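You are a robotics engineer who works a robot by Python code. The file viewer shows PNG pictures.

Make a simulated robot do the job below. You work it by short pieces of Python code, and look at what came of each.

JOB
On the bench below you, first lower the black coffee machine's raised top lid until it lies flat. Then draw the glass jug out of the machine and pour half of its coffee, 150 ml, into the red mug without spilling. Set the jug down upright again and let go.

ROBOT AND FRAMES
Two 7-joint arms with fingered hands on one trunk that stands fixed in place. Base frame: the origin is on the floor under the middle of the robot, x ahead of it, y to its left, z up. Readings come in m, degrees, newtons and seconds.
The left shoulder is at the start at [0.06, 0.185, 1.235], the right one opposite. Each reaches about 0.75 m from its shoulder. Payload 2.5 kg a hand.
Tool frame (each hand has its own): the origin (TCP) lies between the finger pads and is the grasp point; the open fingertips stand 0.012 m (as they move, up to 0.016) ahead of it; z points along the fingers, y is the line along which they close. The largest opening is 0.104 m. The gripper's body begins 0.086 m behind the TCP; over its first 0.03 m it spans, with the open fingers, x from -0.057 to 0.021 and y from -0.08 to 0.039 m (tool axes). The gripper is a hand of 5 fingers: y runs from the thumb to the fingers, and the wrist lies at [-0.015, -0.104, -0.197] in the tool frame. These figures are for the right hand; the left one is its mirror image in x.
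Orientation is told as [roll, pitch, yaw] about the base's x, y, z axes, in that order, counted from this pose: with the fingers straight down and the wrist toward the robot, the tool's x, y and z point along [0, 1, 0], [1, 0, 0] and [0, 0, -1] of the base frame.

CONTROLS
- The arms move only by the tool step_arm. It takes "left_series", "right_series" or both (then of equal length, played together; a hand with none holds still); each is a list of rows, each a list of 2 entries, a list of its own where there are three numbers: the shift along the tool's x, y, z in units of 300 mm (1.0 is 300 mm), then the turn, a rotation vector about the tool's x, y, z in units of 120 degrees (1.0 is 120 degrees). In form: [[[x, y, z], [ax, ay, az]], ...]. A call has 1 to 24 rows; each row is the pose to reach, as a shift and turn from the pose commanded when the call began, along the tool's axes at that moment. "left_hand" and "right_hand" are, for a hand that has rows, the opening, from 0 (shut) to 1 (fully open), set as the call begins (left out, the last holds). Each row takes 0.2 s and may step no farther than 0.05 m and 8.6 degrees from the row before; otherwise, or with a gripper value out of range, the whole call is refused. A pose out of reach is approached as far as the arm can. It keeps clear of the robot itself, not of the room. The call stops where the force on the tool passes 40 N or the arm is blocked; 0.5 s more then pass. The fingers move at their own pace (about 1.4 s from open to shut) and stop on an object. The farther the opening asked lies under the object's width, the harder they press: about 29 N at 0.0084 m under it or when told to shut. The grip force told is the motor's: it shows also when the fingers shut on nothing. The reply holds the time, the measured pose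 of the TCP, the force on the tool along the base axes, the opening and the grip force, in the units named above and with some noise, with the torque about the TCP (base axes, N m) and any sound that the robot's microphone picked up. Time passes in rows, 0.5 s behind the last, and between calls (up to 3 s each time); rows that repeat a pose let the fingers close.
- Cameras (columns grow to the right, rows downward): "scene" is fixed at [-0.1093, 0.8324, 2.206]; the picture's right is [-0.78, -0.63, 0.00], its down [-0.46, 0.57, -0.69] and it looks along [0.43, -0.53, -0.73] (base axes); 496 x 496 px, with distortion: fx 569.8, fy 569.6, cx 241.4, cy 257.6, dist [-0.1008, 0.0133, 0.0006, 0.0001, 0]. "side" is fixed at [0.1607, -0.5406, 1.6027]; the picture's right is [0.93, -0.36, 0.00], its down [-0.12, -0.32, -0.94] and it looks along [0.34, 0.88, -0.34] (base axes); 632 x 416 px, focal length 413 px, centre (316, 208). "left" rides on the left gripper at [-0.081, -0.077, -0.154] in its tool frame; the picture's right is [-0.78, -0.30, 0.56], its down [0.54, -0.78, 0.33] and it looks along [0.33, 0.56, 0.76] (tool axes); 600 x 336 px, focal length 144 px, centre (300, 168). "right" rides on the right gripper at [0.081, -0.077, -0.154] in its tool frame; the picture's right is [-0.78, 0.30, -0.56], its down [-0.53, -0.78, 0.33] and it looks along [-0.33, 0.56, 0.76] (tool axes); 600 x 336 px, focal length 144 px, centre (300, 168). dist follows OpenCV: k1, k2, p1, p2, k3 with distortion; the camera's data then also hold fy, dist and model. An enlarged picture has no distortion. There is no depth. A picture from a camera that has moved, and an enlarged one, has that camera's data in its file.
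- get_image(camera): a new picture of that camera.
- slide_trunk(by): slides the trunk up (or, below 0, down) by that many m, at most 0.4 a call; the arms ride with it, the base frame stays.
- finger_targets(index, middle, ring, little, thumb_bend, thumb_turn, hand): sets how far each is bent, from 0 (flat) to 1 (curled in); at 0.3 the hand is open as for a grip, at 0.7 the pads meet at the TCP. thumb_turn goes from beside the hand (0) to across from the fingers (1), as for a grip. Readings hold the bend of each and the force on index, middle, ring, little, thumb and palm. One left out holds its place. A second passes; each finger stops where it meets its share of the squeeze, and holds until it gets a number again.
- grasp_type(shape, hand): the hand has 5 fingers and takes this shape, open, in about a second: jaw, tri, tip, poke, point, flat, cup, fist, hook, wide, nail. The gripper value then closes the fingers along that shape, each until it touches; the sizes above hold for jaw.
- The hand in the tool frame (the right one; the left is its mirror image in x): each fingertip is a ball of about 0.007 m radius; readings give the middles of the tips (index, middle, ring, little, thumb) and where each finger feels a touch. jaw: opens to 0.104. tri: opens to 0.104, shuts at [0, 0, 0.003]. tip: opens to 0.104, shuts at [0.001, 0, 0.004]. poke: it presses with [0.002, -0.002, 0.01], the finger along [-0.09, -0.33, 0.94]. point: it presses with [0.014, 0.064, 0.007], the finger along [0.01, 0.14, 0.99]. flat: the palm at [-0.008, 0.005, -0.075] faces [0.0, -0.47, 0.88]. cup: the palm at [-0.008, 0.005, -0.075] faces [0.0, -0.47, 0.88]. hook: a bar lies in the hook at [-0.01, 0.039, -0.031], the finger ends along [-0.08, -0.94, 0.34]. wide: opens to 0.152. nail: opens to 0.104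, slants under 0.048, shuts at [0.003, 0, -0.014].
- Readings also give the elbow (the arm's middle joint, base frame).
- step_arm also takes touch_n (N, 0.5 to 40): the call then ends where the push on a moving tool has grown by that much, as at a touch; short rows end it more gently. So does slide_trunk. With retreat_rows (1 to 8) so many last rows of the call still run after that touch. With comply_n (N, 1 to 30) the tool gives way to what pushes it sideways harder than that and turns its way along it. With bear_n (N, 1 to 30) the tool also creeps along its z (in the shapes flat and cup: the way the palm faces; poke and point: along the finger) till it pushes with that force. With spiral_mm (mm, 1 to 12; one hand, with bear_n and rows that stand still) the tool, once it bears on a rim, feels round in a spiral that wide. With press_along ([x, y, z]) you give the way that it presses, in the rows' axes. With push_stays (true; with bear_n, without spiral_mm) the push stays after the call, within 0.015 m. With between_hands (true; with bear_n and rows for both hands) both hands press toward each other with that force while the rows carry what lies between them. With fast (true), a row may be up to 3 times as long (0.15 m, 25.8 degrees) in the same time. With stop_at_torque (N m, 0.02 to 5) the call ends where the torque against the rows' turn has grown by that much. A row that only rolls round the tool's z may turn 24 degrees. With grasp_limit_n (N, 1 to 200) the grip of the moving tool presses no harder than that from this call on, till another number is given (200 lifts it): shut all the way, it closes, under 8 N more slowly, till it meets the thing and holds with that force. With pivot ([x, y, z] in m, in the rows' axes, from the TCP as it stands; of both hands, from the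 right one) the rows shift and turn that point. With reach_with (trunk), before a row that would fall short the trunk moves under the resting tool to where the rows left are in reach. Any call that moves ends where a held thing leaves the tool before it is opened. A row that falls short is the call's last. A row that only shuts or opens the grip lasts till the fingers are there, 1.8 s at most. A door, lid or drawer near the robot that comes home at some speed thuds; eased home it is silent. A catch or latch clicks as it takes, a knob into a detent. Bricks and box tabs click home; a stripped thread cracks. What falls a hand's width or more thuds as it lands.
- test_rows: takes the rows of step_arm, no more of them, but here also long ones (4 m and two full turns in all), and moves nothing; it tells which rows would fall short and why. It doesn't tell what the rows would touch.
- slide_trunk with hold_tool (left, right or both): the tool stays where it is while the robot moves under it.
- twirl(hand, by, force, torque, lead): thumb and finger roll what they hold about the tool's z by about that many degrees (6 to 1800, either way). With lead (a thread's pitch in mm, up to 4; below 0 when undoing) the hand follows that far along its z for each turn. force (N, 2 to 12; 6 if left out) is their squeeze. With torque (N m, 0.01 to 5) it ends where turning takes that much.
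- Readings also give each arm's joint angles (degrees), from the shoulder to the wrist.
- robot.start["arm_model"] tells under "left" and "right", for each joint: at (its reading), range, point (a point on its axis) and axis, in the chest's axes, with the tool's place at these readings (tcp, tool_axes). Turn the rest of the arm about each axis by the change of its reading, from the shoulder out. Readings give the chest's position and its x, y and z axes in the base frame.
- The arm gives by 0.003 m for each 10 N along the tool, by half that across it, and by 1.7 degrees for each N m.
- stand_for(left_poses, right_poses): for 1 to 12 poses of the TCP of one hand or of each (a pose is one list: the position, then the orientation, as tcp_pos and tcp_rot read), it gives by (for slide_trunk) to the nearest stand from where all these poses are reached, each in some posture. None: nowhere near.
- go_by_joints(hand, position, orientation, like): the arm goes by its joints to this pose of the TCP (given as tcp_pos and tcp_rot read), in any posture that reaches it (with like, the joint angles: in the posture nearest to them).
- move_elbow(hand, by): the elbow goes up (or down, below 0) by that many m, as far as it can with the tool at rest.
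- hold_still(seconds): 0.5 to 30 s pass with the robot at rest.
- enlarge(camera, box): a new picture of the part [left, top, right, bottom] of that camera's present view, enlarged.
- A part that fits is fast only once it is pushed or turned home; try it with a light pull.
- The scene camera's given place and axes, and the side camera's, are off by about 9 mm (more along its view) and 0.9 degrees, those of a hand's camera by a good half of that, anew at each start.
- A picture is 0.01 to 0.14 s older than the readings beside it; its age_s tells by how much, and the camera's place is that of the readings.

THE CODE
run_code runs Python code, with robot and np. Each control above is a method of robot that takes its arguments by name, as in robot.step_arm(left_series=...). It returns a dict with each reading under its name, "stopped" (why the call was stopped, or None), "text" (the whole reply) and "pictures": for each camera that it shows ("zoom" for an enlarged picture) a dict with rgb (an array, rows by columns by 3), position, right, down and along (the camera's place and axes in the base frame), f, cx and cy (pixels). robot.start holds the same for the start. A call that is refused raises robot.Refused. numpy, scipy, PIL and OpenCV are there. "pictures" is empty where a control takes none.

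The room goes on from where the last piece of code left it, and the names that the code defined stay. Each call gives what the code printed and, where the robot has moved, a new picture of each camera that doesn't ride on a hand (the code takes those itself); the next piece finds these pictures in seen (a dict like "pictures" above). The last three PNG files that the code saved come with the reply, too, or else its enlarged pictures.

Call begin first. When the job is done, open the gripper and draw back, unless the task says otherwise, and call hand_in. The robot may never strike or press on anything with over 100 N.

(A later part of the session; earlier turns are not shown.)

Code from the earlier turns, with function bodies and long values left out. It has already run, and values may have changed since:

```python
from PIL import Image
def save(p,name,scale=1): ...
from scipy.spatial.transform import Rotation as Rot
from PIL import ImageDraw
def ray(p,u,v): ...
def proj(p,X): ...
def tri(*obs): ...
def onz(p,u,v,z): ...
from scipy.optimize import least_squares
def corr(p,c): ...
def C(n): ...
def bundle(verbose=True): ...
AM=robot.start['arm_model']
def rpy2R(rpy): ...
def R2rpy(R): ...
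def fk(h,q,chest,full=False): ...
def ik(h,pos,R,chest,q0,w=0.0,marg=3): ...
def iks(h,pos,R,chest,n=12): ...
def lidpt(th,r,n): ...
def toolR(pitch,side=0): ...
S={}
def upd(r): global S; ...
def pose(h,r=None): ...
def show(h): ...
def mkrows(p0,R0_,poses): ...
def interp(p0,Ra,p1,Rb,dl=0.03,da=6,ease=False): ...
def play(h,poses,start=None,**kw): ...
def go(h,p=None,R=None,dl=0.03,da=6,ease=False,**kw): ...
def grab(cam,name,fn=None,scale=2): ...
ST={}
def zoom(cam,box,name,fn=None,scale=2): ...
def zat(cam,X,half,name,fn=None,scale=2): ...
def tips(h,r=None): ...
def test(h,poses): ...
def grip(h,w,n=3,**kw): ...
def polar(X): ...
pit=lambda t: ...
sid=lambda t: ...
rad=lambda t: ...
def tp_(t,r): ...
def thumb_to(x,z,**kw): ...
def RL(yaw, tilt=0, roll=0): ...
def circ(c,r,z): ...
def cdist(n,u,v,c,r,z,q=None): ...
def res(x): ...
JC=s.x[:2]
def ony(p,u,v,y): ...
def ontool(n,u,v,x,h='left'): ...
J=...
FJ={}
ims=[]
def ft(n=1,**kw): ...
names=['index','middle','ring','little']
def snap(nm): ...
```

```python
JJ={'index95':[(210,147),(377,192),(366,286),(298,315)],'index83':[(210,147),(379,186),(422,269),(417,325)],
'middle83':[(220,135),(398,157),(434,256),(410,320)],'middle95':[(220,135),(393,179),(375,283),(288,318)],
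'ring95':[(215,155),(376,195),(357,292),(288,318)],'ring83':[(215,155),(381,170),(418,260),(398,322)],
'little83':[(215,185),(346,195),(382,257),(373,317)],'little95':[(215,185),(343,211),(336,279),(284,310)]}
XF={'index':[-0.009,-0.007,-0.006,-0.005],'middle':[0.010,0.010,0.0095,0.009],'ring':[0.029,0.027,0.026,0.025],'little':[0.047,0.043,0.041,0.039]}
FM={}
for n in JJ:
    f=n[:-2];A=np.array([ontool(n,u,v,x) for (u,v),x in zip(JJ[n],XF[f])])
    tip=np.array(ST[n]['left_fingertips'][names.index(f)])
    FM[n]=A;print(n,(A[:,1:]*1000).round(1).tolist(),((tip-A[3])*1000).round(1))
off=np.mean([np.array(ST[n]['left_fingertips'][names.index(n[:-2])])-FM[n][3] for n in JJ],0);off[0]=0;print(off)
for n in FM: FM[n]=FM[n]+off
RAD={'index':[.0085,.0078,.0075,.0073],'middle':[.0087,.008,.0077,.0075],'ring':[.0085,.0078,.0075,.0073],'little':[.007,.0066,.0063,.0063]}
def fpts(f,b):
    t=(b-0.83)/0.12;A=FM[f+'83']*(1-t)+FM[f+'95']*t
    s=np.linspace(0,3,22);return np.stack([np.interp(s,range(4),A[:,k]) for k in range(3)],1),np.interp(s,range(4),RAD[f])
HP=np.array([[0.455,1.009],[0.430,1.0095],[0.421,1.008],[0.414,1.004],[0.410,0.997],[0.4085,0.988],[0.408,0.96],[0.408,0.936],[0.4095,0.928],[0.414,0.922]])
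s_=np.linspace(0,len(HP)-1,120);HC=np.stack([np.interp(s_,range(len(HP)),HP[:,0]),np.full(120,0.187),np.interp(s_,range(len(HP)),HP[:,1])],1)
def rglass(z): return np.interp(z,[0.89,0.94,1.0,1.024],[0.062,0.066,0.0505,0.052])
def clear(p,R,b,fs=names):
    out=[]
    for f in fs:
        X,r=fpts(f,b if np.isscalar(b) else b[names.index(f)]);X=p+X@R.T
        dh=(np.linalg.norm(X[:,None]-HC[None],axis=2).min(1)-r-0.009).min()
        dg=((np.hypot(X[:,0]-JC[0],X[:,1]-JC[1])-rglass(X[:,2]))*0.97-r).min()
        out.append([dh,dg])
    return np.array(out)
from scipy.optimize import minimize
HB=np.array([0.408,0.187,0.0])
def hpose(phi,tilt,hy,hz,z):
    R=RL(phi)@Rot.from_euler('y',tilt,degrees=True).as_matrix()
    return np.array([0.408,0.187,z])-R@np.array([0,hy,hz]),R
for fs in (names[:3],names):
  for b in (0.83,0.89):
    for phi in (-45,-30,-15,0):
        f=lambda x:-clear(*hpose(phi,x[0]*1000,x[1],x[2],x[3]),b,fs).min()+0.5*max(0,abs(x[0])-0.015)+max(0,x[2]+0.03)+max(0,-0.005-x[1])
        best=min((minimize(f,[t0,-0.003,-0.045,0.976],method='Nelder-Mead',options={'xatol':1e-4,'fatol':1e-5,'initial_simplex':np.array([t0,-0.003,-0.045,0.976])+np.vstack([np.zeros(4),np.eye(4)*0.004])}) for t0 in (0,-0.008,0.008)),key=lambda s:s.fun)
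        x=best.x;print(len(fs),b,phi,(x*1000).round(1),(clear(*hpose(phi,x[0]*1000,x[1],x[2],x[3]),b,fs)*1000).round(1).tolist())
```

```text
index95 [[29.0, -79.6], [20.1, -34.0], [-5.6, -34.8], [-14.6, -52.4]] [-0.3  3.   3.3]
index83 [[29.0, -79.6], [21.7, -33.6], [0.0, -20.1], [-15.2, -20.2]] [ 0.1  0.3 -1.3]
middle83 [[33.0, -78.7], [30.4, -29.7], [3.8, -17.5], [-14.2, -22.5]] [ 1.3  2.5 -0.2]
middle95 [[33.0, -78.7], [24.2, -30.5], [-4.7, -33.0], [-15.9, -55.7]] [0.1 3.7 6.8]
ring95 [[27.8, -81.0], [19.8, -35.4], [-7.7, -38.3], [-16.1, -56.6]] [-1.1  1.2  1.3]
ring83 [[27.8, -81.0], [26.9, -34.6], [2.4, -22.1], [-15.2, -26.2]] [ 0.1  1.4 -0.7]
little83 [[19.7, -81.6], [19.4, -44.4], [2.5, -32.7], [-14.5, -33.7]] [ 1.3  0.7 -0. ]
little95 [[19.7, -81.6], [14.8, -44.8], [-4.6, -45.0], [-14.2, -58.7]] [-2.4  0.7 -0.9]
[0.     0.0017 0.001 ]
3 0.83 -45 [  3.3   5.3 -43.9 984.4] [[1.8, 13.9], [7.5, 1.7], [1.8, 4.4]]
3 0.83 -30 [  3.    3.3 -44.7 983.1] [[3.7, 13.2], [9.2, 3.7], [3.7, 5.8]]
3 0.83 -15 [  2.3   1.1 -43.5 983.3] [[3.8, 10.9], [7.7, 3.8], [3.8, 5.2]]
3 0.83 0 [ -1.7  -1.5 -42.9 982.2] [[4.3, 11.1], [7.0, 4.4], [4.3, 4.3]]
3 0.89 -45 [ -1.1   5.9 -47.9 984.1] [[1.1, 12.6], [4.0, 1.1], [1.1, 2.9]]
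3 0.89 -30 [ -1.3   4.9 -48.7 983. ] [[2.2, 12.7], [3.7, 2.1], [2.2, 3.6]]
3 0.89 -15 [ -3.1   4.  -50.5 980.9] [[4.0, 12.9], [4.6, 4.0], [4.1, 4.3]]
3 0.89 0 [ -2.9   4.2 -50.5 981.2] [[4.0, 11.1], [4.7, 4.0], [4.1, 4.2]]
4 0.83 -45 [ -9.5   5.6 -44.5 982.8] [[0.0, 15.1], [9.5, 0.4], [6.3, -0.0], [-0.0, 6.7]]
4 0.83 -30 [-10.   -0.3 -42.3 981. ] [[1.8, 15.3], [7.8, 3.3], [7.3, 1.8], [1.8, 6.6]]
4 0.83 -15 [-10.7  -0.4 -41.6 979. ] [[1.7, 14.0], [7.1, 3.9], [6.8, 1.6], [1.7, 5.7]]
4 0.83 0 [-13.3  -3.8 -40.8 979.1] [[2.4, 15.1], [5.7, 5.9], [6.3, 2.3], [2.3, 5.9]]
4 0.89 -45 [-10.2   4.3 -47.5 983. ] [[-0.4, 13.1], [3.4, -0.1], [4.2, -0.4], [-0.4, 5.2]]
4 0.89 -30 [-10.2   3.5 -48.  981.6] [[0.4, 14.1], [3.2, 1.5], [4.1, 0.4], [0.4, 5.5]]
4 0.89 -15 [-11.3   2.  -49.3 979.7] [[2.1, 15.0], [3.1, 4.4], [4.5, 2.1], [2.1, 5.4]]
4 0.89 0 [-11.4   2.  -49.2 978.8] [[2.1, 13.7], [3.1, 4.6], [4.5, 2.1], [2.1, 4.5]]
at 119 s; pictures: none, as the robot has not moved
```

```python
zat('side',[0.484,0.436,0.91],36,'sd6','a.png')
zat('left',[0.484,0.436,0.91],60,'l6','b.png')
J0=np.array([JC[0],JC[1],0.890])
def Rz(a): return Rot.from_euler('z',a,degrees=True).as_matrix()
def Ry(a): return Rot.from_euler('y',a,degrees=True).as_matrix()
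LIP=np.array([0.052,0,0.134]);MUG=np.array([0.484,0.436,0.949])
def hand_from_jug(pj,Rj,G): return pj+Rj@G[0],Rj@G[1]
def jug_at_lip(lip,psi,th): Rj=Rz(psi)@Ry(th);return lip-Rj@LIP,Rj
for phi in (-30,):
  gp,gR=hpose(phi,-10,0.002,-0.050,0.980);G=(gp-J0,gR)
  for dz in (0,-0.08,-0.16):
    ch=np.array([0.003,0.002,1.29+dz])
    q0,e=ik('left',gp,gR,ch,[-10,35,-15,105,-20,-20,110]);print('dz',dz,'grip',round(e,4),q0.round(),fk('left',q0,ch,True)[2][[3,5]].round(2).tolist())
    for psi in (0,20,40,60):
        d=Rz(psi)[:,0];q=q0;out=[]
        pj,Rj=np.array([0.40,0.32,0.90]),Rz(psi*0.5)
        for k in np.linspace(0,1,4): q,e=ik('left',*hand_from_jug(J0+(pj-J0)*k,Rz(psi*k),G),ch,q)
        s=' psi %d out %.3f %s %s'%(psi,e,q.round(),fk('left',q,ch,True)[2][[3,5]].round(2).tolist())
        for th in range(0,91,10):
            lip=MUG-d*0.015+[0,0,np.interp(th,[0,60,90],[0.15,0.04,0.02])]
            q,e=ik('left',*hand_from_jug(*jug_at_lip(lip,psi,th),G),ch,q)
            if th in(60,90): s+='\n     th %d %.3f %s %s'%(th,e,q.round(),fk('left',q,ch,True)[2][[3,5]].round(2).tolist())
        print(s)
```

```text
dz 0 grip 0.0001 [-17. -18.  14.  93. -30.  27. 113.] [[0.0, 0.11, 1.04], [0.23, 0.17, 0.94]]
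 psi 0 out 0.000 [-35.  -1.  25. 101. -21.  34. 129.] [[-0.08, 0.19, 1.06], [0.13, 0.3, 0.95]]
     th 60 0.000 [-62.  65.  57. 121.  60. -54. 112.] [[-0.02, 0.44, 1.23], [0.23, 0.41, 1.23]]
     th 90 0.000 [-63. 102.  58.  91.  87. -78. 108.] [[0.13, 0.45, 1.32], [0.38, 0.41, 1.29]]
 psi 20 out 0.000 [-31. -20.  23. 105.  -5.  29.  97.] [[-0.05, 0.1, 1.06], [0.15, 0.21, 0.95]]
     th 60 0.000 [  -5.   31.   26.  132.   21. -100.  112.] [[0.06, 0.33, 1.06], [0.26, 0.33, 1.23]]
     th 90 0.000 [  39.   59.  -17.   93.   54. -112.  124.] [[0.17, 0.41, 1.19], [0.4, 0.38, 1.29]]
 psi 40 out 0.000 [-25. -20.   6.  98.  42.  46.  42.] [[-0.03, 0.1, 1.05], [0.2, 0.13, 0.95]]
     th 60 0.000 [ 18.  -6.  22. 129. 150. 104. -84.] [[0.16, 0.16, 1.04], [0.31, 0.26, 1.23]]
     th 90 0.000 [  60.   -7.   49.   90.  121.  112. -108.] [[0.3, 0.17, 1.17], [0.42, 0.36, 1.29]]
 psi 60 out 0.000 [ -9. -20.  -1.  82.  56.  74.  25.] [[0.04, 0.09, 1.04], [0.28, 0.07, 0.95]]
     th 60 0.000 [ 29. -18.  19. 113. 123.  98. -66.] [[0.2, 0.11, 1.07], [0.38, 0.21, 1.23]]
     th 90 0.000 [ 63.  -8.  48.  82. 118. 112. -83.] [[0.31, 0.16, 1.18], [0.45, 0.34, 1.29]]
dz -0.08 grip 0.0 [-22. -14.   6. 114. -33.   9. 118.] [[-0.02, 0.12, 0.96], [0.23, 0.17, 0.94]]
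 psi 0 out 0.000 [-43.   4.  25. 121. -19.  19. 134.] [[-0.11, 0.21, 1.0], [0.13, 0.3, 0.95]]
     th 60 0.000 [-63.  67.  75. 123.  72. -68. 110.] [[-0.01, 0.44, 1.17], [0.23, 0.41, 1.23]]
     th 90 0.000 [-63. 103.  74.  88.  87. -94. 106.] [[0.14, 0.44, 1.24], [0.38, 0.41, 1.29]]
 psi 20 out 0.000 [-37. -20.  18. 125.   3.  13.  89.] [[-0.08, 0.1, 0.99], [0.15, 0.21, 0.95]]
     th 60 0.000 [-43.  77.  53. 134.  55. -86. 148.] [[0.04, 0.45, 1.17], [0.26, 0.33, 1.23]]
     th 90 0.000 [-46. 111.  50.  90.  94. -90. 131.] [[0.15, 0.43, 1.28], [0.4, 0.38, 1.29]]
 psi 40 out 0.000 [-30. -18.  -1. 118.  59.  41.  18.] [[-0.05, 0.1, 0.98], [0.2, 0.13, 0.95]]
     th 60 0.000 [  38.  -12.   27.  130.  133.  112. -103.] [[0.24, 0.14, 1.01], [0.31, 0.26, 1.23]]
     th 90 0.000 [  77.   -9.   54.   87.  104.  112. -115.] [[0.33, 0.16, 1.16], [0.42, 0.36, 1.29]]
 psi 60 out 0.000 [-12. -20.  -7. 103.  62.  70.   7.] [[0.03, 0.09, 0.96], [0.28, 0.07, 0.95]]
     th 60 0.000 [ 42. -18.  19. 115. 115. 107. -77.] [[0.25, 0.11, 1.03], [0.38, 0.21, 1.23]]
     th 90 0.000 [ 79. -10.  54.  79. 101. 112. -89.] [[0.33, 0.15, 1.17], [0.45, 0.34, 1.29]]
dz -0.16 grip 0.0 [-21.  -5.  -2. 130. -32. -13. 120.] [[-0.02, 0.16, 0.87], [0.23, 0.17, 0.94]]
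 psi 0 out 0.000 [-48.  11.  28. 139. -13.   3. 137.] [[-0.12, 0.25, 0.94], [0.13, 0.3, 0.95]]
     th 60 0.000 [-63.  74.  92. 118.  81. -83. 109.] [[0.01, 0.45, 1.11], [0.23, 0.41, 1.23]]
     th 90 0.000 [ -63.  109.   89.   80.   85. -109.  102.] [[0.16, 0.43, 1.18], [0.38, 0.41, 1.29]]
 psi 20 out 0.007 [-36. -20.  16. 141. -64.  -2. 154.] [[-0.08, 0.1, 0.91], [0.15, 0.21, 0.94]]
     th 60 0.000 [-25.  84.  54. 129.  68. -98. 145.] [[0.07, 0.46, 1.11], [0.26, 0.33, 1.23]]
     th 90 0.000 [-36. 117.  49.  82. 100. -99. 126.] [[0.15, 0.42, 1.23], [0.4, 0.38, 1.29]]
 psi 40 out 0.000 [ -28.  -16.   -8.  135. -101.  -41.  169.] [[-0.04, 0.11, 0.89], [0.2, 0.13, 0.95]]
     th 60 0.000 [  61.  -18.   31.  126.  -66. -112.   61.] [[0.3, 0.11, 1.02], [0.31, 0.26, 1.23]]
     th 90 0.000 [  93.   -9.   58.   79.  -89. -112.   64.] [[0.33, 0.16, 1.16], [0.42, 0.36, 1.29]]
 psi 60 out 0.000 [ -10.  -20.  -13.  117. -113.  -68.  167.] [[0.04, 0.09, 0.88], [0.28, 0.07, 0.95]]
     th 60 0.000 [  58.  -19.   20.  111.  -75. -112.   93.] [[0.29, 0.1, 1.01], [0.38, 0.21, 1.23]]
     th 90 0.000 [  96.  -10.   61.   70.  -93. -112.   91.] [[0.33, 0.16, 1.17], [0.45, 0.34, 1.29]]
at 119 s; pictures: a.png, b.png
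```

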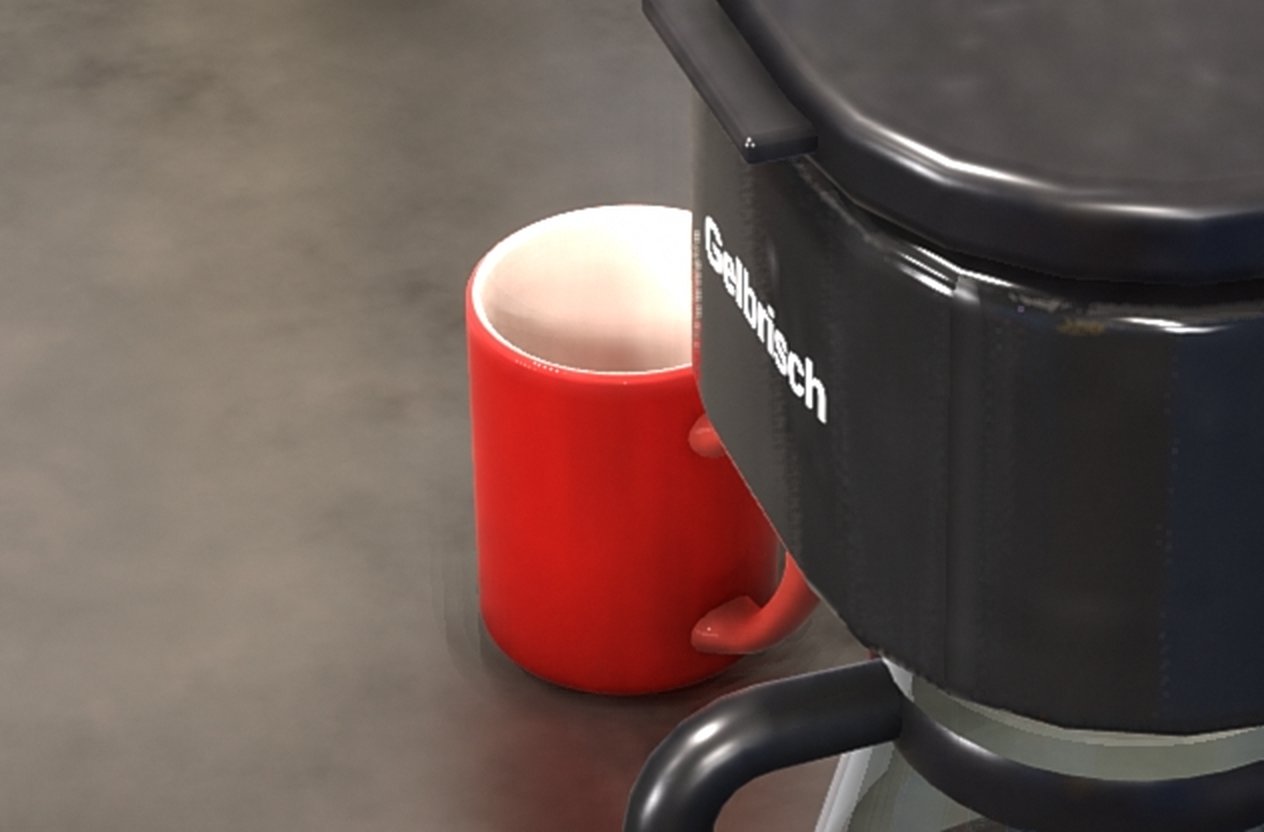

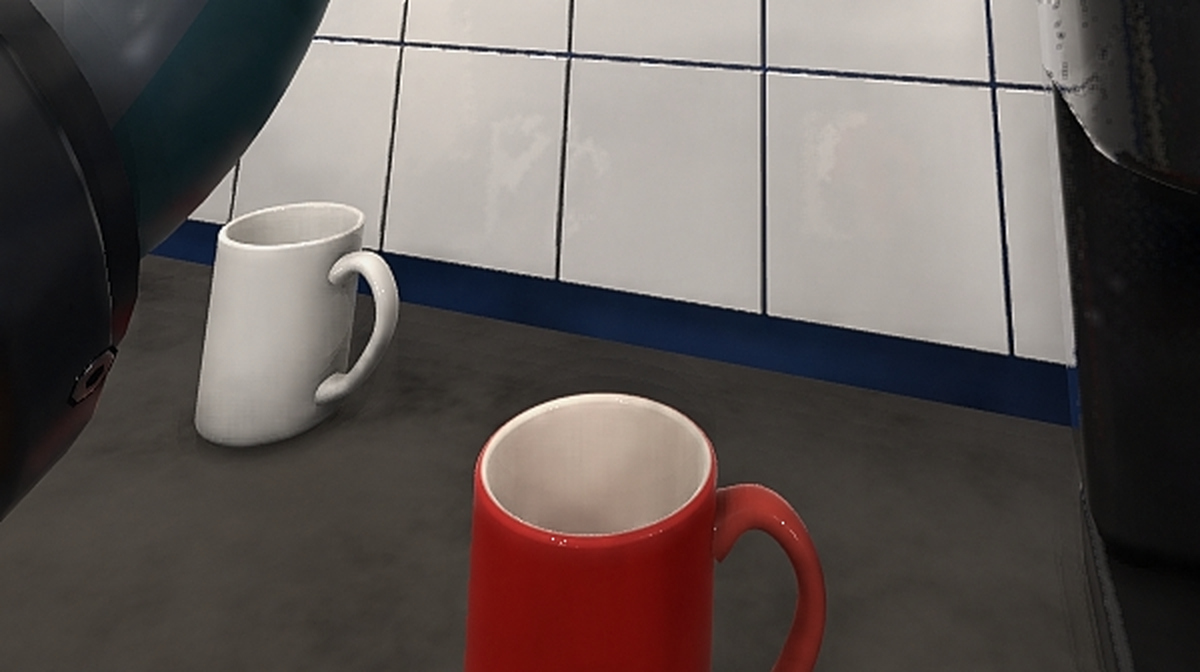

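```python
def ik2(h,pos,R,ch,q0,reg=0.02):
    rg=np.array(AM[h]['range']);sg=1 if h=='left' else -1
    def f(q):
        p,Rc,pts,ax=fk(h,q,ch,True)
        m=np.minimum(q-rg[:,0],rg[:,1]-q)
        return np.concatenate([(p-pos)*1000,Rot.from_matrix(R@Rc.T).as_rotvec()*200,np.maximum(0,35-m)*0.03,[max(0,0.30-sg*pts[3][1])*20,max(0,q[1]-65)*0.03],(q-q0)*reg*0.1])
    s=least_squares(f,np.clip(q0,rg[:,0]+1,rg[:,1]-1),bounds=(rg[:,0],rg[:,1]),max_nfev=80)
    return s.x,float(np.linalg.norm(s.fun[:6]))/1000
def desc(q,e,ch,h='left'): return '%.3f %s %s'%(e,q.round(),fk(h,q,ch,True)[2][[3,5]].round(2).tolist())
gp,gR=hpose(-28,-10,0.002,-0.050,0.980);G=(gp-J0,gR)
ch=np.array([0.003,0.002,1.29])
q0,e=ik2('left',gp,gR,ch,np.array([-20,35,-15,95,60,-30,40.]));print('grip',desc(q0,e,ch))
for psi in (-25,-10,5,20):
        d=Rz(psi)[:,0];q=q0
        pj=np.array([0.39,0.33,0.90])
        for k in np.linspace(0,1,4): q,e=ik2('left',*hand_from_jug(J0+(pj-J0)*k,Rz(psi*k),G),ch,q)
        print('psi',psi,desc(q,e,ch))
        for th in range(0,91,15):
            lip=MUG-d*np.interp(th,[0,60],[0.07,0.015])+[0,0,np.interp(th,[0,60,90],[0.09,0.04,0.02])]
            q,e=ik2('left',*hand_from_jug(*jug_at_lip(lip,psi,th),G),ch,q)
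            if th in(30,60,75,90): print('    ',th,desc(q,e,ch))
MP=[('sc3',184,440),('sc3',440,212),('sc3',657,400),('sc3',400,640),('sc3',235,580),('sc3',590,560),('sc3',270,275),('sc3',600,262),
    ('sd6',472,290),('sd6',630,205),('sd6',620,375),('sd6',520,353),('sd6',520,231),('l6',479,470),('l6',600,394),('l6',713,465),('l6',590,538),('l6',520,521),('l6',670,520)]
s=least_squares(lambda x:[cdist(n,u/2,v/2,x[:2],x[2],x[3]) for n,u,v in MP],[.484,.436,.04,.949],diff_step=1e-4);print(s.x,s.fun.round(1))
```

```text
grip 0.000 [ -7.  28. -39.  93.  81.  55.  38.] [[0.05, 0.3, 1.05], [0.23, 0.16, 0.94]]
psi -25 0.000 [-30.  65. -31.  83.  55.  69.  98.] [[0.01, 0.43, 1.18], [0.13, 0.42, 0.95]]
     30 0.000 [-62.  61.  40.  79. -13.  43. 164.] [[-0.04, 0.43, 1.22], [0.14, 0.57, 1.1]]
     60 0.075 [-66.  86.  34.  66. -13.  45. 172.] [[0.06, 0.46, 1.27], [0.25, 0.58, 1.15]]
     75 0.000 [-33. 142. -37.  93.  33.  28. 172.] [[0.19, 0.36, 1.45], [0.31, 0.49, 1.27]]
     90 0.043 [-41. 147. -35.  89.  35.  30. 172.] [[0.22, 0.34, 1.45], [0.34, 0.48, 1.27]]
psi -10 0.000 [-30.  64. -37.  96.  74.  71.  75.] [[0.01, 0.42, 1.17], [0.12, 0.35, 0.95]]
     30 0.000 [ 16. 107. -89. 106.  90.  51.  92.] [[0.04, 0.45, 1.35], [0.12, 0.47, 1.1]]
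     60 0.000 [ 69. 110. -89. 113.  79. -31.  98.] [[-0.01, 0.45, 1.32], [0.23, 0.45, 1.23]]
     75 0.000 [ 84.  97. -89. 105.  80. -62.  97.] [[0.05, 0.46, 1.29], [0.3, 0.44, 1.27]]
     90 0.000 [ 110.   79. -113.   90.   84.  -79.   96.] [[0.13, 0.45, 1.31], [0.38, 0.43, 1.29]]
psi 5 0.000 [-31.  53. -34. 103.  83.  72.  55.] [[-0.01, 0.39, 1.13], [0.12, 0.28, 0.95]]
     30 0.000 [ 15. 104. -88. 126. 122.  61.  62.] [[0.05, 0.45, 1.34], [0.12, 0.38, 1.1]]
     60 0.000 [-20. 137. -38. 126. 164.  22.  62.] [[0.14, 0.38, 1.46], [0.24, 0.39, 1.23]]
     75 0.000 [ 37.  96. -46. 113.  72. -64. 127.] [[0.06, 0.46, 1.31], [0.31, 0.39, 1.27]]
     90 0.000 [ 101.   78. -102.   93.   81.  -84.  116.] [[0.14, 0.45, 1.3], [0.39, 0.4, 1.29]]
psi 20 0.000 [-29.  35. -28. 105.  85.  72.  38.] [[-0.03, 0.33, 1.09], [0.14, 0.21, 0.95]]
     30 0.000 [-53.  42.  13. 137. 146.  52.  -6.] [[-0.09, 0.37, 1.15], [0.15, 0.29, 1.1]]
     60 0.084 [-66.  77.  22. 135. 164.  64.  15.] [[0.02, 0.45, 1.25], [0.19, 0.31, 1.13]]
     75 0.139 [-66.  82.  21. 129. 164.  58.  19.] [[0.04, 0.45, 1.26], [0.21, 0.32, 1.12]]
     90 0.000 [-50. 112.  38.  93.  91. -75. 136.] [[0.16, 0.43, 1.35], [0.4, 0.38, 1.29]]
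[0.4832 0.4378 0.0381 0.9484] [0.  0.8 0.2 0.7 0.9 0.9 0.4 0.6 0.1 2.1 2.6 2.2 2.2 1.2 1.4 0.4 1.3 1.8 0.9]
at 119 s; pictures: none, as the robot has not moved
```

```python
MUG=np.array([0.4832,0.4378,0.9484])
def swivel_scan(pos,R,ch,h='left'):
    rg=np.array(AM[h]['range']);W=pos+R@np.array([0.015,-0.1044,-0.1973]);Sh=ch+np.array(AM[h]['point'][1])
    d=W-Sh;L=np.linalg.norm(d);a=d/L;l1,l2=0.2708,0.2558
    if L>l1+l2-0.002: return []
    x=(l1*l1-l2*l2+L*L)/(2*L);r=np.sqrt(l1*l1-x*x)
    e1=np.array([0,0,-1.])-a*(-a[2]);e1/=np.linalg.norm(e1);e2=np.cross(a,e1);
    if e2[1]<0 and abs(e2[1])>abs(e2[0])*0.1 and a[0]>0: e2=-e2
    out=[]
    for sw in range(-30,181,15):
        E=Sh+a*x+r*(np.cos(np.radians(sw))*e1+np.sin(np.radians(sw))*e2)
        u=(E-Sh)/l1;j2=np.degrees(np.arcsin(np.clip(u[1],-1,1)));j1=np.degrees(np.arctan2(u[0],-u[2]))
        fa=(W-E)/l2;ha=R@np.array([0,0.6045,0.7966]);j6=np.degrees(np.arccos(fa@ha))
        out.append((sw,round(j1),round(j2),round(j6),E.round(2).tolist()))
    return out,round(L,3),W.round(2)
for psi in (0,15,30,45):
    d=Rz(psi)[:,0];print('PSI',psi)
    for th in (0,30,60,82):
        lip=MUG-d*np.interp(th,[0,60],[0.03,0.015])+[0,0,np.interp(th,[0,60,90],[0.15,0.03,0.02])]
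        o,L,W=swivel_scan(*hand_from_jug(*jug_at_lip(lip,psi,th),G),ch)
        print(' th',th,L,W,[(a,b,c,e) for a,b,c,e,E in o if a in (0,15,30,45,60,75,90)])
# volume model
def rin(z): return np.interp(z,[0.003,0.05,0.11,0.134],[0.0595,0.063,0.048,0.0495])
zz=np.arange(0.0035,0.134,0.001)
def vol_tilt(th):
    t=np.radians(th);r=rin(zz);xl=0.0495-(0.134-zz)/np.tan(t)
    c=np.clip(xl/r,-1,1);return float((r*r*(np.arccos(c)-c*np.sqrt(1-c*c))).sum()*0.001*1e6)
print([(t,round(vol_tilt(t))) for t in range(55,95,3)])
print([(round(h,3),round(float((np.pi*rin(zz[zz<h])**2).sum()*1e3))) for h in (0.025,0.028,0.03,0.032)])
```

```text
PSI 0
 th 0 0.363 [0.13 0.41 1.01] [(0, -1, -4, 64), (15, -11, 0, 53), (30, -20, 6, 43), (45, -28, 13, 36), (60, -34, 21, 32), (75, -40, 30, 33), (90, -45, 40, 39)]
 th 30 0.288 [0.14 0.41 1.13] [(0, 0, 1, 75), (15, -11, 6, 64), (30, -21, 12, 52), (45, -31, 20, 40), (60, -41, 28, 28), (75, -51, 37, 16), (90, -62, 46, 6)]
 th 60 0.293 [0.23 0.41 1.22] [(0, 14, 17, 100), (15, 4, 25, 94), (30, -5, 34, 87), (45, -15, 43, 78), (60, -26, 53, 68), (75, -41, 62, 58), (90, -63, 71, 47)]
 th 82 0.359 [0.34 0.41 1.28] [(0, 36, 25, 119), (15, 30, 35, 117), (30, 26, 45, 112), (45, 23, 55, 105), (60, 22, 66, 96), (75, 29, 77, 86), (90, 79, 84, 75)]
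PSI 15
 th 0 0.32 [0.15 0.32 1.01] [(0, -11, -17, 35), (15, -20, -9, 24), (30, -28, 0, 18), (45, -33, 10, 20), (60, -37, 21, 29), (75, -40, 32, 41), (90, -41, 44, 53)]
 th 30 0.233 [0.16 0.32 1.13] [(0, -9, -12, 53), (15, -19, -3, 45), (30, -27, 6, 39), (45, -35, 17, 35), (60, -42, 28, 34), (75, -49, 40, 36), (90, -56, 52, 41)]
 th 60 0.259 [0.25 0.35 1.22] [(0, 12, 10, 98), (15, 4, 20, 96), (30, -3, 31, 92), (45, -10, 43, 86), (60, -18, 54, 79), (75, -28, 66, 71), (90, -47, 77, 62)]
 th 82 0.347 [0.35 0.37 1.28] [(0, 36, 21, 121), (15, 32, 31, 120), (30, 29, 42, 116), (45, 27, 53, 110), (60, 30, 64, 101), (75, 41, 74, 92), (90, 83, 80, 81)]
PSI 30
 th 0 0.31 [0.19 0.24 1.01] [(0, -23, -9, 23), (15, -26, 2, 34), (30, -28, 14, 46), (45, -27, 26, 59), (60, -24, 37, 71), (75, -16, 48, 83), (90, -3, 56, 95)]
 th 30 0.22 [0.2  0.24 1.13] [(0, -18, -7, 46), (15, -22, 5, 52), (30, -25, 18, 60), (45, -26, 32, 67), (60, -25, 45, 74), (75, -20, 58, 81), (90, -6, 69, 87)]
 th 60 0.254 [0.28 0.29 1.22] [(0, 14, 6, 100), (15, 9, 18, 102), (30, 5, 31, 101), (45, 3, 43, 99), (60, 3, 56, 95), (75, 7, 69, 89), (90, 31, 80, 81)]
 th 82 0.349 [0.37 0.34 1.28] [(0, 39, 17, 123), (15, 35, 28, 123), (30, 34, 39, 121), (45, 35, 50, 115), (60, 40, 60, 107), (75, 55, 69, 98), (90, 86, 73, 87)]
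PSI 45
 th 0 0.337 [0.25 0.17 1.01] [(0, -13, 1, 61), (15, -11, 12, 72), (30, -7, 23, 84), (45, 0, 32, 96), (60, 10, 40, 107), (75, 23, 44, 117), (90, 39, 45, 125)]
 th 30 0.257 [0.26 0.17 1.13] [(0, -7, 0, 73), (15, -6, 13, 84), (30, -2, 25, 94), (45, 4, 37, 103), (60, 15, 46, 110), (75, 32, 53, 114), (90, 54, 55, 116)]
 th 60 0.281 [0.33 0.24 1.22] [(0, 19, 4, 105), (15, 18, 16, 110), (30, 18, 29, 113), (45, 21, 41, 112), (60, 28, 52, 109), (75, 42, 61, 104), (90, 68, 67, 96)]
 th 82 0.365 [0.4  0.32 1.28] [(0, 42, 14, 124), (15, 40, 25, 126), (30, 40, 35, 124), (45, 43, 46, 119), (60, 50, 55, 112), (75, 64, 62, 103), (90, 87, 66, 93)]
[(55, 649), (58, 578), (61, 511), (64, 447), (67, 386), (70, 329), (73, 275), (76, 225), (79, 178), (82, 135), (85, 97), (88, 62), (91, 33), (94, 12)]
[(0.025, 251), (0.028, 287), (0.03, 311), (0.032, 334)]
at 119 s; pictures: none, as the robot has not moved
```

```python
ft(3,index=0.82,middle=0.82,ring=0.82,little=0.82,thumb_bend=0.77,thumb_turn=0.13);print(S['left_bend'],S['left_fingertips'])
PHI,TILT=-26,-10
INS=[]
for hy in np.arange(-0.045,0.0051,0.005):
    best=max(((clear(*hpose(PHI,TILT,hy,hz,z),0.82).min(),hz,z) for hz in np.arange(-0.06,-0.025,0.001) for z in (0.979,0.980,0.981)))
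    INS.append((hy,)+best);print(np.round(INS[-1],4),hpose(PHI,TILT,hy,best[1],best[2])[0])
pre=hpose(PHI,TILT,-0.075,-0.02,0.985)
print(pre[0])
via=(np.array([0.39,0.31,1.06]),pre[1])
r=test('left',interp(*pose('left'),*via,dl=0.05,da=12)+interp(*via,*pre))
```

```text
[0.82, 0.82, 0.82, 0.82, 0.8, 0.14] [[-0.005, -0.0139, -0.019], [0.0094, -0.0127, -0.0209], [0.0246, -0.0135, -0.0245], [0.0402, -0.0122, -0.0323], [-0.0786, 0.0187, -0.0443]]
[-0.045   0.0063 -0.026   0.981 ] [0.4507 0.2162 0.9855]
[-0.04   0.006 -0.026  0.981] [0.4485 0.2117 0.9855]
[-0.035  0.006 -0.026  0.981] [0.4464 0.2072 0.9855]
[-0.03    0.0027 -0.03    0.981 ] [0.4477 0.201  0.9862]
[-0.025  -0.0001 -0.033   0.981 ] [0.4482 0.1952 0.9867]
[-0.02   -0.0012 -0.036   0.981 ] [0.4486 0.1894 0.9873]
[-0.015  -0.0012 -0.038   0.981 ] [0.4482 0.1841 0.9876]
[-0.01   -0.0003 -0.039   0.981 ] [0.4469 0.1792 0.9878]
[-0.005   0.0009 -0.04    0.981 ] [0.4456 0.1742 0.9879]
[-0.      0.0015 -0.042   0.981 ] [0.4452 0.1689 0.9883]
[ 0.005   0.0008 -0.044   0.981 ] [0.4448 0.1635 0.9886]
[0.4586 0.2458 0.9885]
every row is in reach
left fingertips at the last pose, as now bent (base frame): [[0.435, 0.243, 0.989], [0.437, 0.245, 0.974], [0.435, 0.243, 0.959], [0.431, 0.247, 0.943], [0.416, 0.289, 1.057]]
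at 123 s; pictures: scene, side
```

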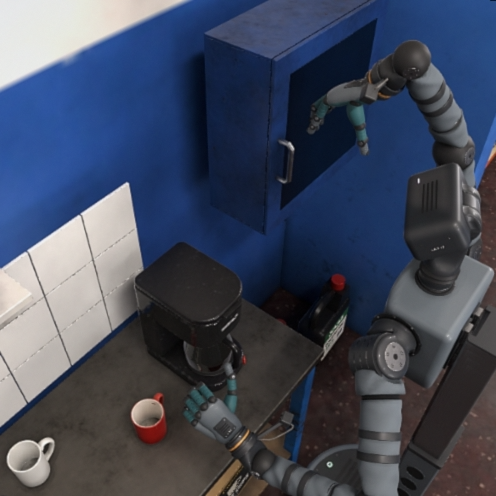

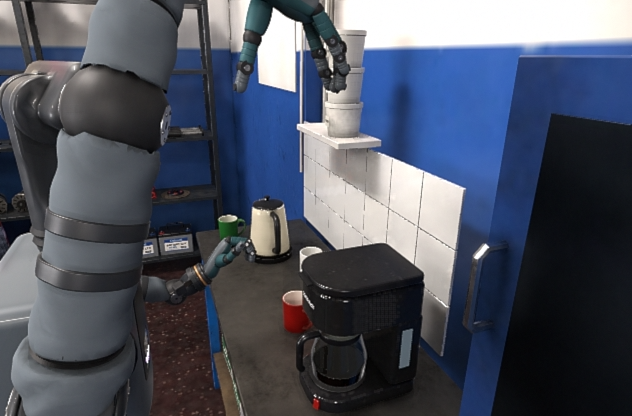

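```python
upd(robot.grasp_type(shape='hook',hand='left'));grip('left',1.0,n=5)
ft(3,index=0.82,middle=0.82,ring=0.82,little=0.82);print(S['left_bend'],S['left_fingertips'])
print('head underside',ony(C('l5'),480/2,76/2,0.24),ony(C('l5'),600/2,60/2,0.17),tri((C('l5'),478/2,122/2),(C('sd1'),590/2,140/2))[0])
print(ony(C('sd1'),760/2,240/2,0.10),ony(C('sd1'),900/2,203/2,0.10),ony(C('sc1'),200/2,268/2,0.275))
INS=[]
for hy in np.arange(-0.04,0.0051,0.005):
    best=max(((clear(*hpose(ph,tl,hy,hz,0.980),0.82).min()+0.00003*abs(ph),ph,tl,hz) for hz in np.arange(-0.05,-0.025,0.001) for ph in (-26,-18,-10,-2) for tl in (-10,-12)))
    INS.append((hy,)+best);print(np.round(INS[-1],4),hpose(best[1],best[2],hy,best[3],0.98)[0],(clear(*hpose(best[1],best[2],hy,best[3],0.98),0.82)*1000).round(1).tolist())
```

```text
[0.82, 0.82, 0.82, 0.82, 0.77, 0.14] [[-0.0032, -0.0139, -0.0195], [0.01, -0.011, -0.0217], [0.0249, -0.014, -0.0248], [0.04, -0.0114, -0.0326], [-0.0482, 0.0478, -0.0409]]
head underside [0.4422 0.24   1.0536] [0.4488 0.17   1.0563] [0.5036 0.1878 1.0399]
[0.5172 0.1    1.0548] [0.5633 0.1    1.0558] [0.5263 0.275  1.0561]
[ -0.04     0.0138  -2.     -12.      -0.033 ] [0.4417 0.2258 0.9869] [[13.8, 22.4], [15.2, 18.3], [14.4, 14.5], [13.8, 16.3]]
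[ -0.035    0.0107  -2.     -12.      -0.036 ] [0.4444 0.2207 0.9875] [[11.1, 18.6], [12.7, 14.4], [12.0, 10.7], [10.6, 12.6]]
[ -0.03     0.0078  -2.     -12.      -0.038 ] [0.4462 0.2157 0.9879] [[8.8, 15.9], [10.5, 11.7], [9.8, 8.0], [7.8, 9.9]]
[ -0.025    0.0054  -2.     -12.      -0.04  ] [0.448  0.2106 0.9883] [[5.9, 13.5], [9.2, 8.9], [8.7, 5.4], [5.9, 7.5]]
[ -0.02     0.0037  -2.     -12.      -0.041 ] [0.4488 0.2056 0.9885] [[3.9, 12.2], [8.1, 7.1], [7.8, 3.6], [4.4, 6.2]]
[ -0.015    0.0028  -2.     -12.      -0.041 ] [0.4486 0.2006 0.9885] [[3.1, 12.2], [7.0, 6.1], [6.9, 2.8], [3.2, 6.0]]
[ -0.01     0.0022  -2.     -12.      -0.04  ] [0.4475 0.1956 0.9883] [[2.8, 13.4], [6.0, 6.1], [6.2, 2.8], [2.1, 6.6]]
[ -0.005    0.0023  -2.     -12.      -0.04  ] [0.4473 0.1906 0.9883] [[2.5, 13.9], [6.9, 5.4], [6.9, 2.2], [2.2, 6.4]]
[ -0.       0.0023 -26.     -10.      -0.041 ] [0.4443 0.1693 0.9871] [[1.6, 14.8], [8.6, 3.9], [7.9, 2.1], [1.5, 6.2]]
[  0.005    0.0016 -26.     -10.      -0.044 ] [0.4448 0.1635 0.9876] [[1.2, 15.2], [10.4, 3.5], [7.4, 1.8], [0.8, 6.4]]
at 128 s; pictures: scene, side
```

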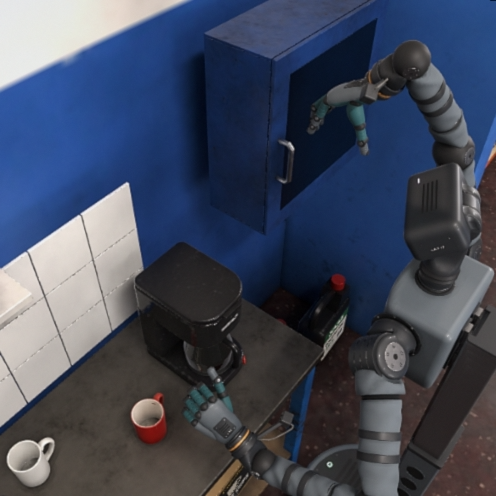

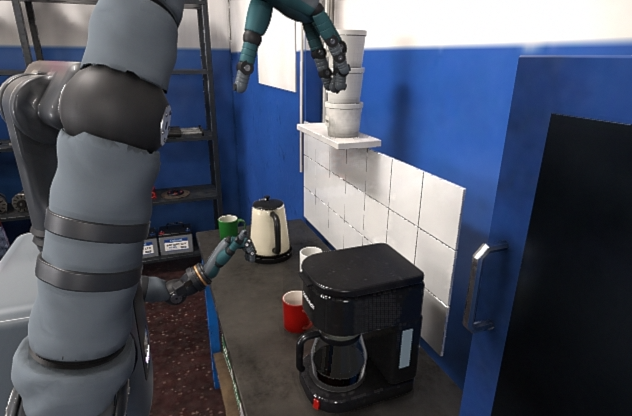

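```python
pre=hpose(-6,-11,-0.055,-0.026,0.980)
via=(np.array([0.385,0.33,1.00]),hpose(-25,-11,0,0,0)[1])
gp,gR=hpose(-24,-10,0.002,-0.050,0.980);G=(gp-J0,gR)
def pourpose(psi,th,back=0.014,h=0.022):
    d=Rz(psi)[:,0]
    return jug_at_lip(MUG-d*back+[0,0,h],psi,th)
path=interp(*pose('left'),*via,dl=0.06,da=20)+interp(*via,*pre,dl=0.06,da=20)+[hpose(-6,-11,-0.005,-0.04,0.98),(gp,gR)]
path+=[hand_from_jug(J0+[-0.05,0.06,0.006],Rz(-5),G),hand_from_jug(np.array([0.40,0.32,0.90]),Rz(-5),G),hand_from_jug(np.array([0.41,0.37,0.98]),Rz(0),G)]
path+=[hand_from_jug(*pourpose(0,th,b,h),G) for th,b,h in ((15,0.014,0.16),(30,0.014,0.12),(45,0.014,0.08),(60,0.014,0.04),(72,0.014,0.025),(85,0.014,0.02))]
print(len(path));r=test('left',path)
play('left',interp(*pose('left'),*via,ease=True));show('left')
go('left',*pre,dl=0.015,ease=True);show('left')
zat('left',[0.42,0.20,0.965],60,'l7','a.png')
zat('side',[0.42,0.20,0.965],35,'sd7','b.png')
zat('scene',[0.42,0.20,0.965],42,'sc7','c.png')
```

```text
17
left hand would fall short: row 17 (row 17: joint 2, 5 at its end (1 is at the shoulder); short by 0.025 m and 15.0 degrees; another posture of the arm reaches the last pose; with reach_with the robot looks for a place from which the rows are in reach)
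left fingertips at the last pose, as now bent (base frame): [[0.424, 0.412, 1.092], [0.41, 0.414, 1.089], [0.394, 0.412, 1.09], [0.378, 0.416, 1.092], [0.464, 0.48, 1.097]]
left pos [0.3837, 0.3299, 0.9996] rot [-100.8, -0.3, 65.1] F [0.0, 0.3, -0.1] T [0.03, -0.02, 0.0] w 0.065 ff [0.0, 0.0, 0.0, 0.0, 0.1, 0.0] q [-32.9, 36.4, -6.3, 96.6, 63.3, 45.4, 68.2] elb [-0.0431, 0.3436, 1.0953]
left pos [0.4407, 0.2407, 0.9846] rot [-100.9, 0.1, 83.9] F [0.8, 0.3, -0.2] T [-0.02, 0.0, -0.02] w 0.065 ff [0.0, 0.0, 0.1, 0.0, 0.0, 0.0] q [-15.1, 9.5, -16.4, 90.7, 70.5, 54.2, 34.5] elb [0.0082, 0.2241, 1.0274]
at 135 s; pictures: scene, side, a.png, b.png, c.png
```

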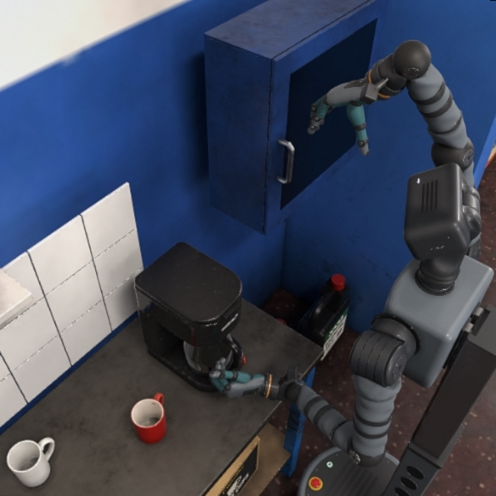

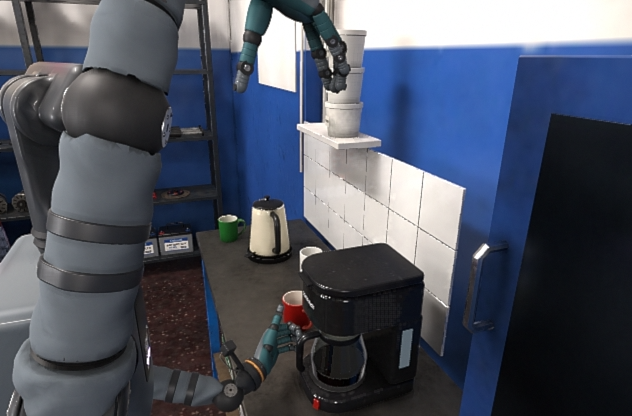

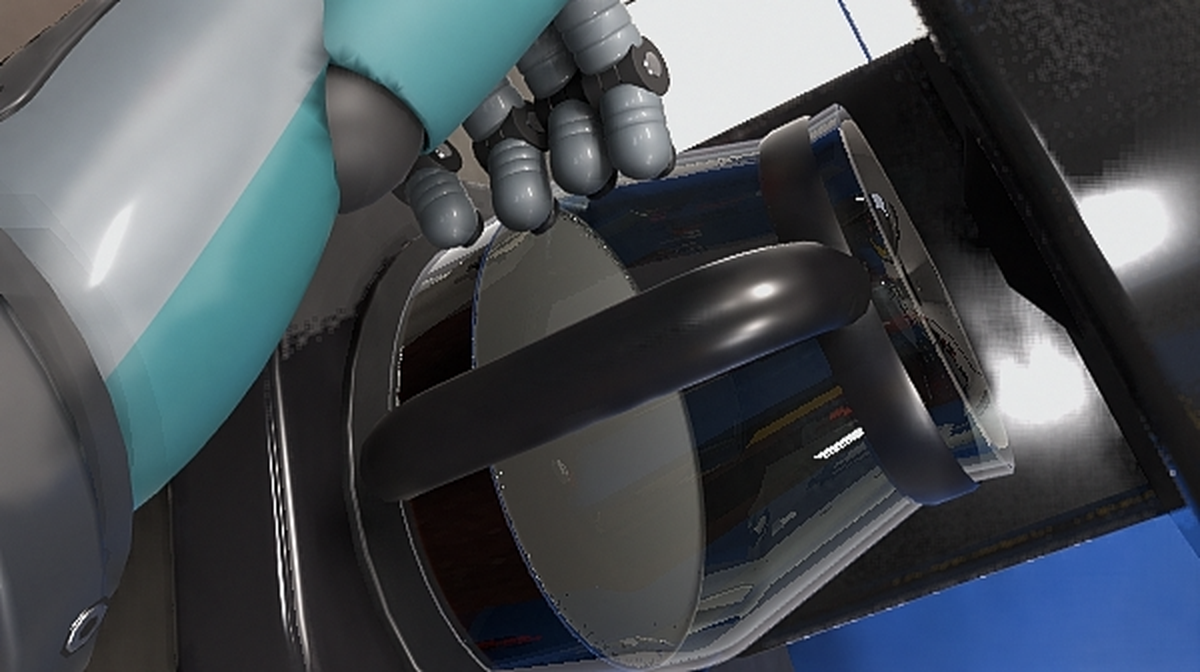

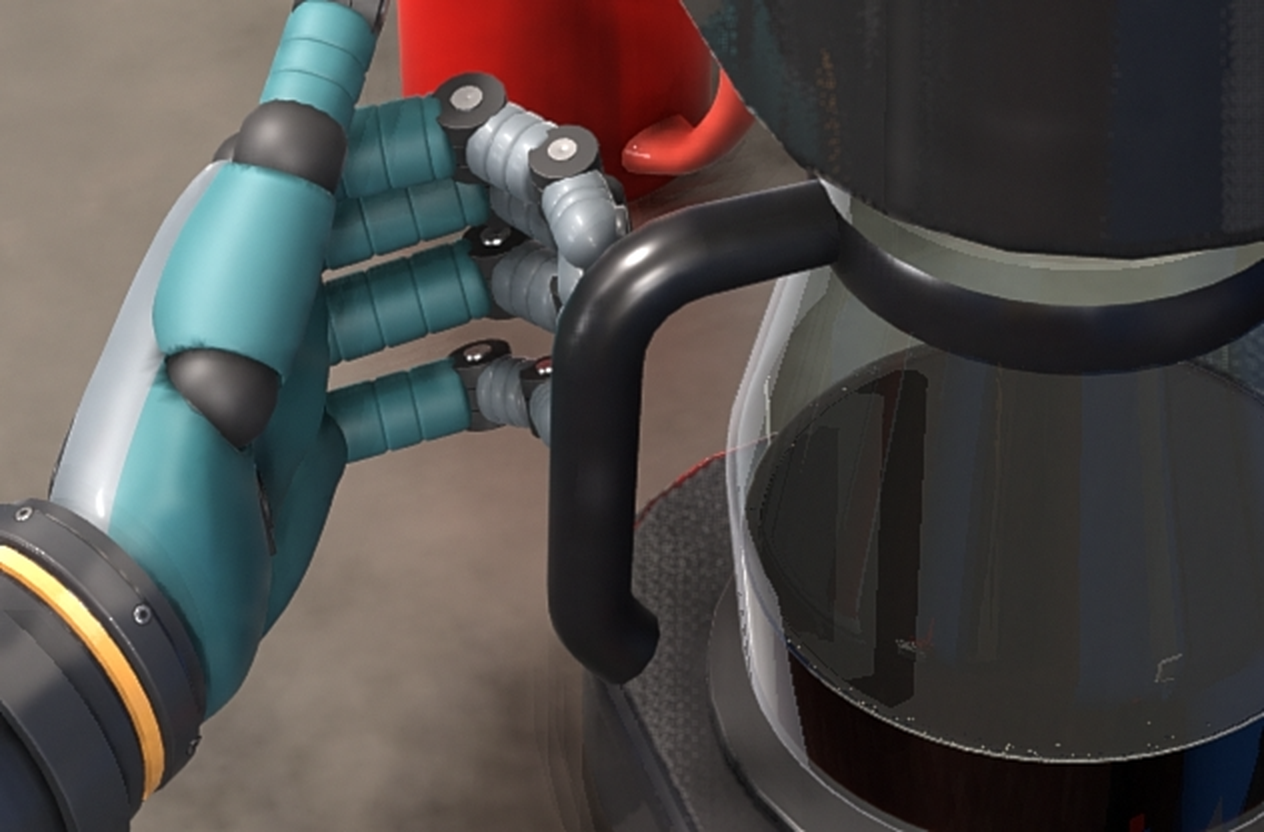

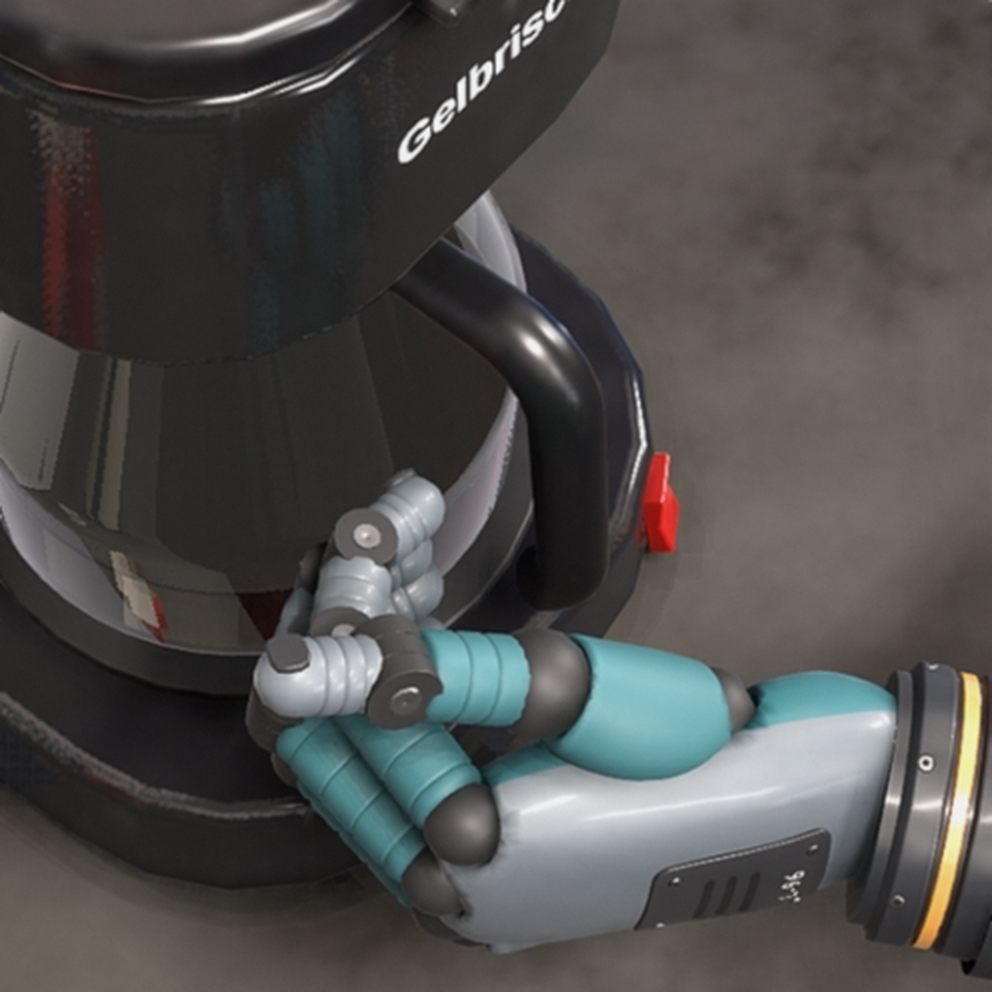

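```python
def overlay(n,fn,extra=None,scale=2,h='left',jug=True):
    q=C(n);im=Image.fromarray(q['rgb']).resize((q['rgb'].shape[1]*scale,q['rgb'].shape[0]*scale),Image.LANCZOS);d=ImageDraw.Draw(im)
    def ball(X,r,col):
        u,v=proj(q,X)*scale;rr=r*q['f']*scale/((X-q['position'])@q['along']);d.ellipse([u-rr,v-rr,u+rr,v+rr],outline=col)
    def line(X,col): d.line([tuple(x) for x in proj(q,X)*scale],fill=col)
    for t in tips(h,ST[n]): ball(t,0.0073,(255,255,0))
    if jug:
        line(HC,(0,255,0))
        for X in HC[::17]: ball(X,0.009,(0,200,0))
        for z in (0.94,1.024): line(circ(JC,rglass(z),z),(255,0,255))
    if extra: extra(ball,line)
    im.save(fn)
overlay('l7','a.png');overlay('sd7','b.png');overlay('sc7','c.png')
```

```text
at 135 s; pictures: a.png, b.png, c.png
```

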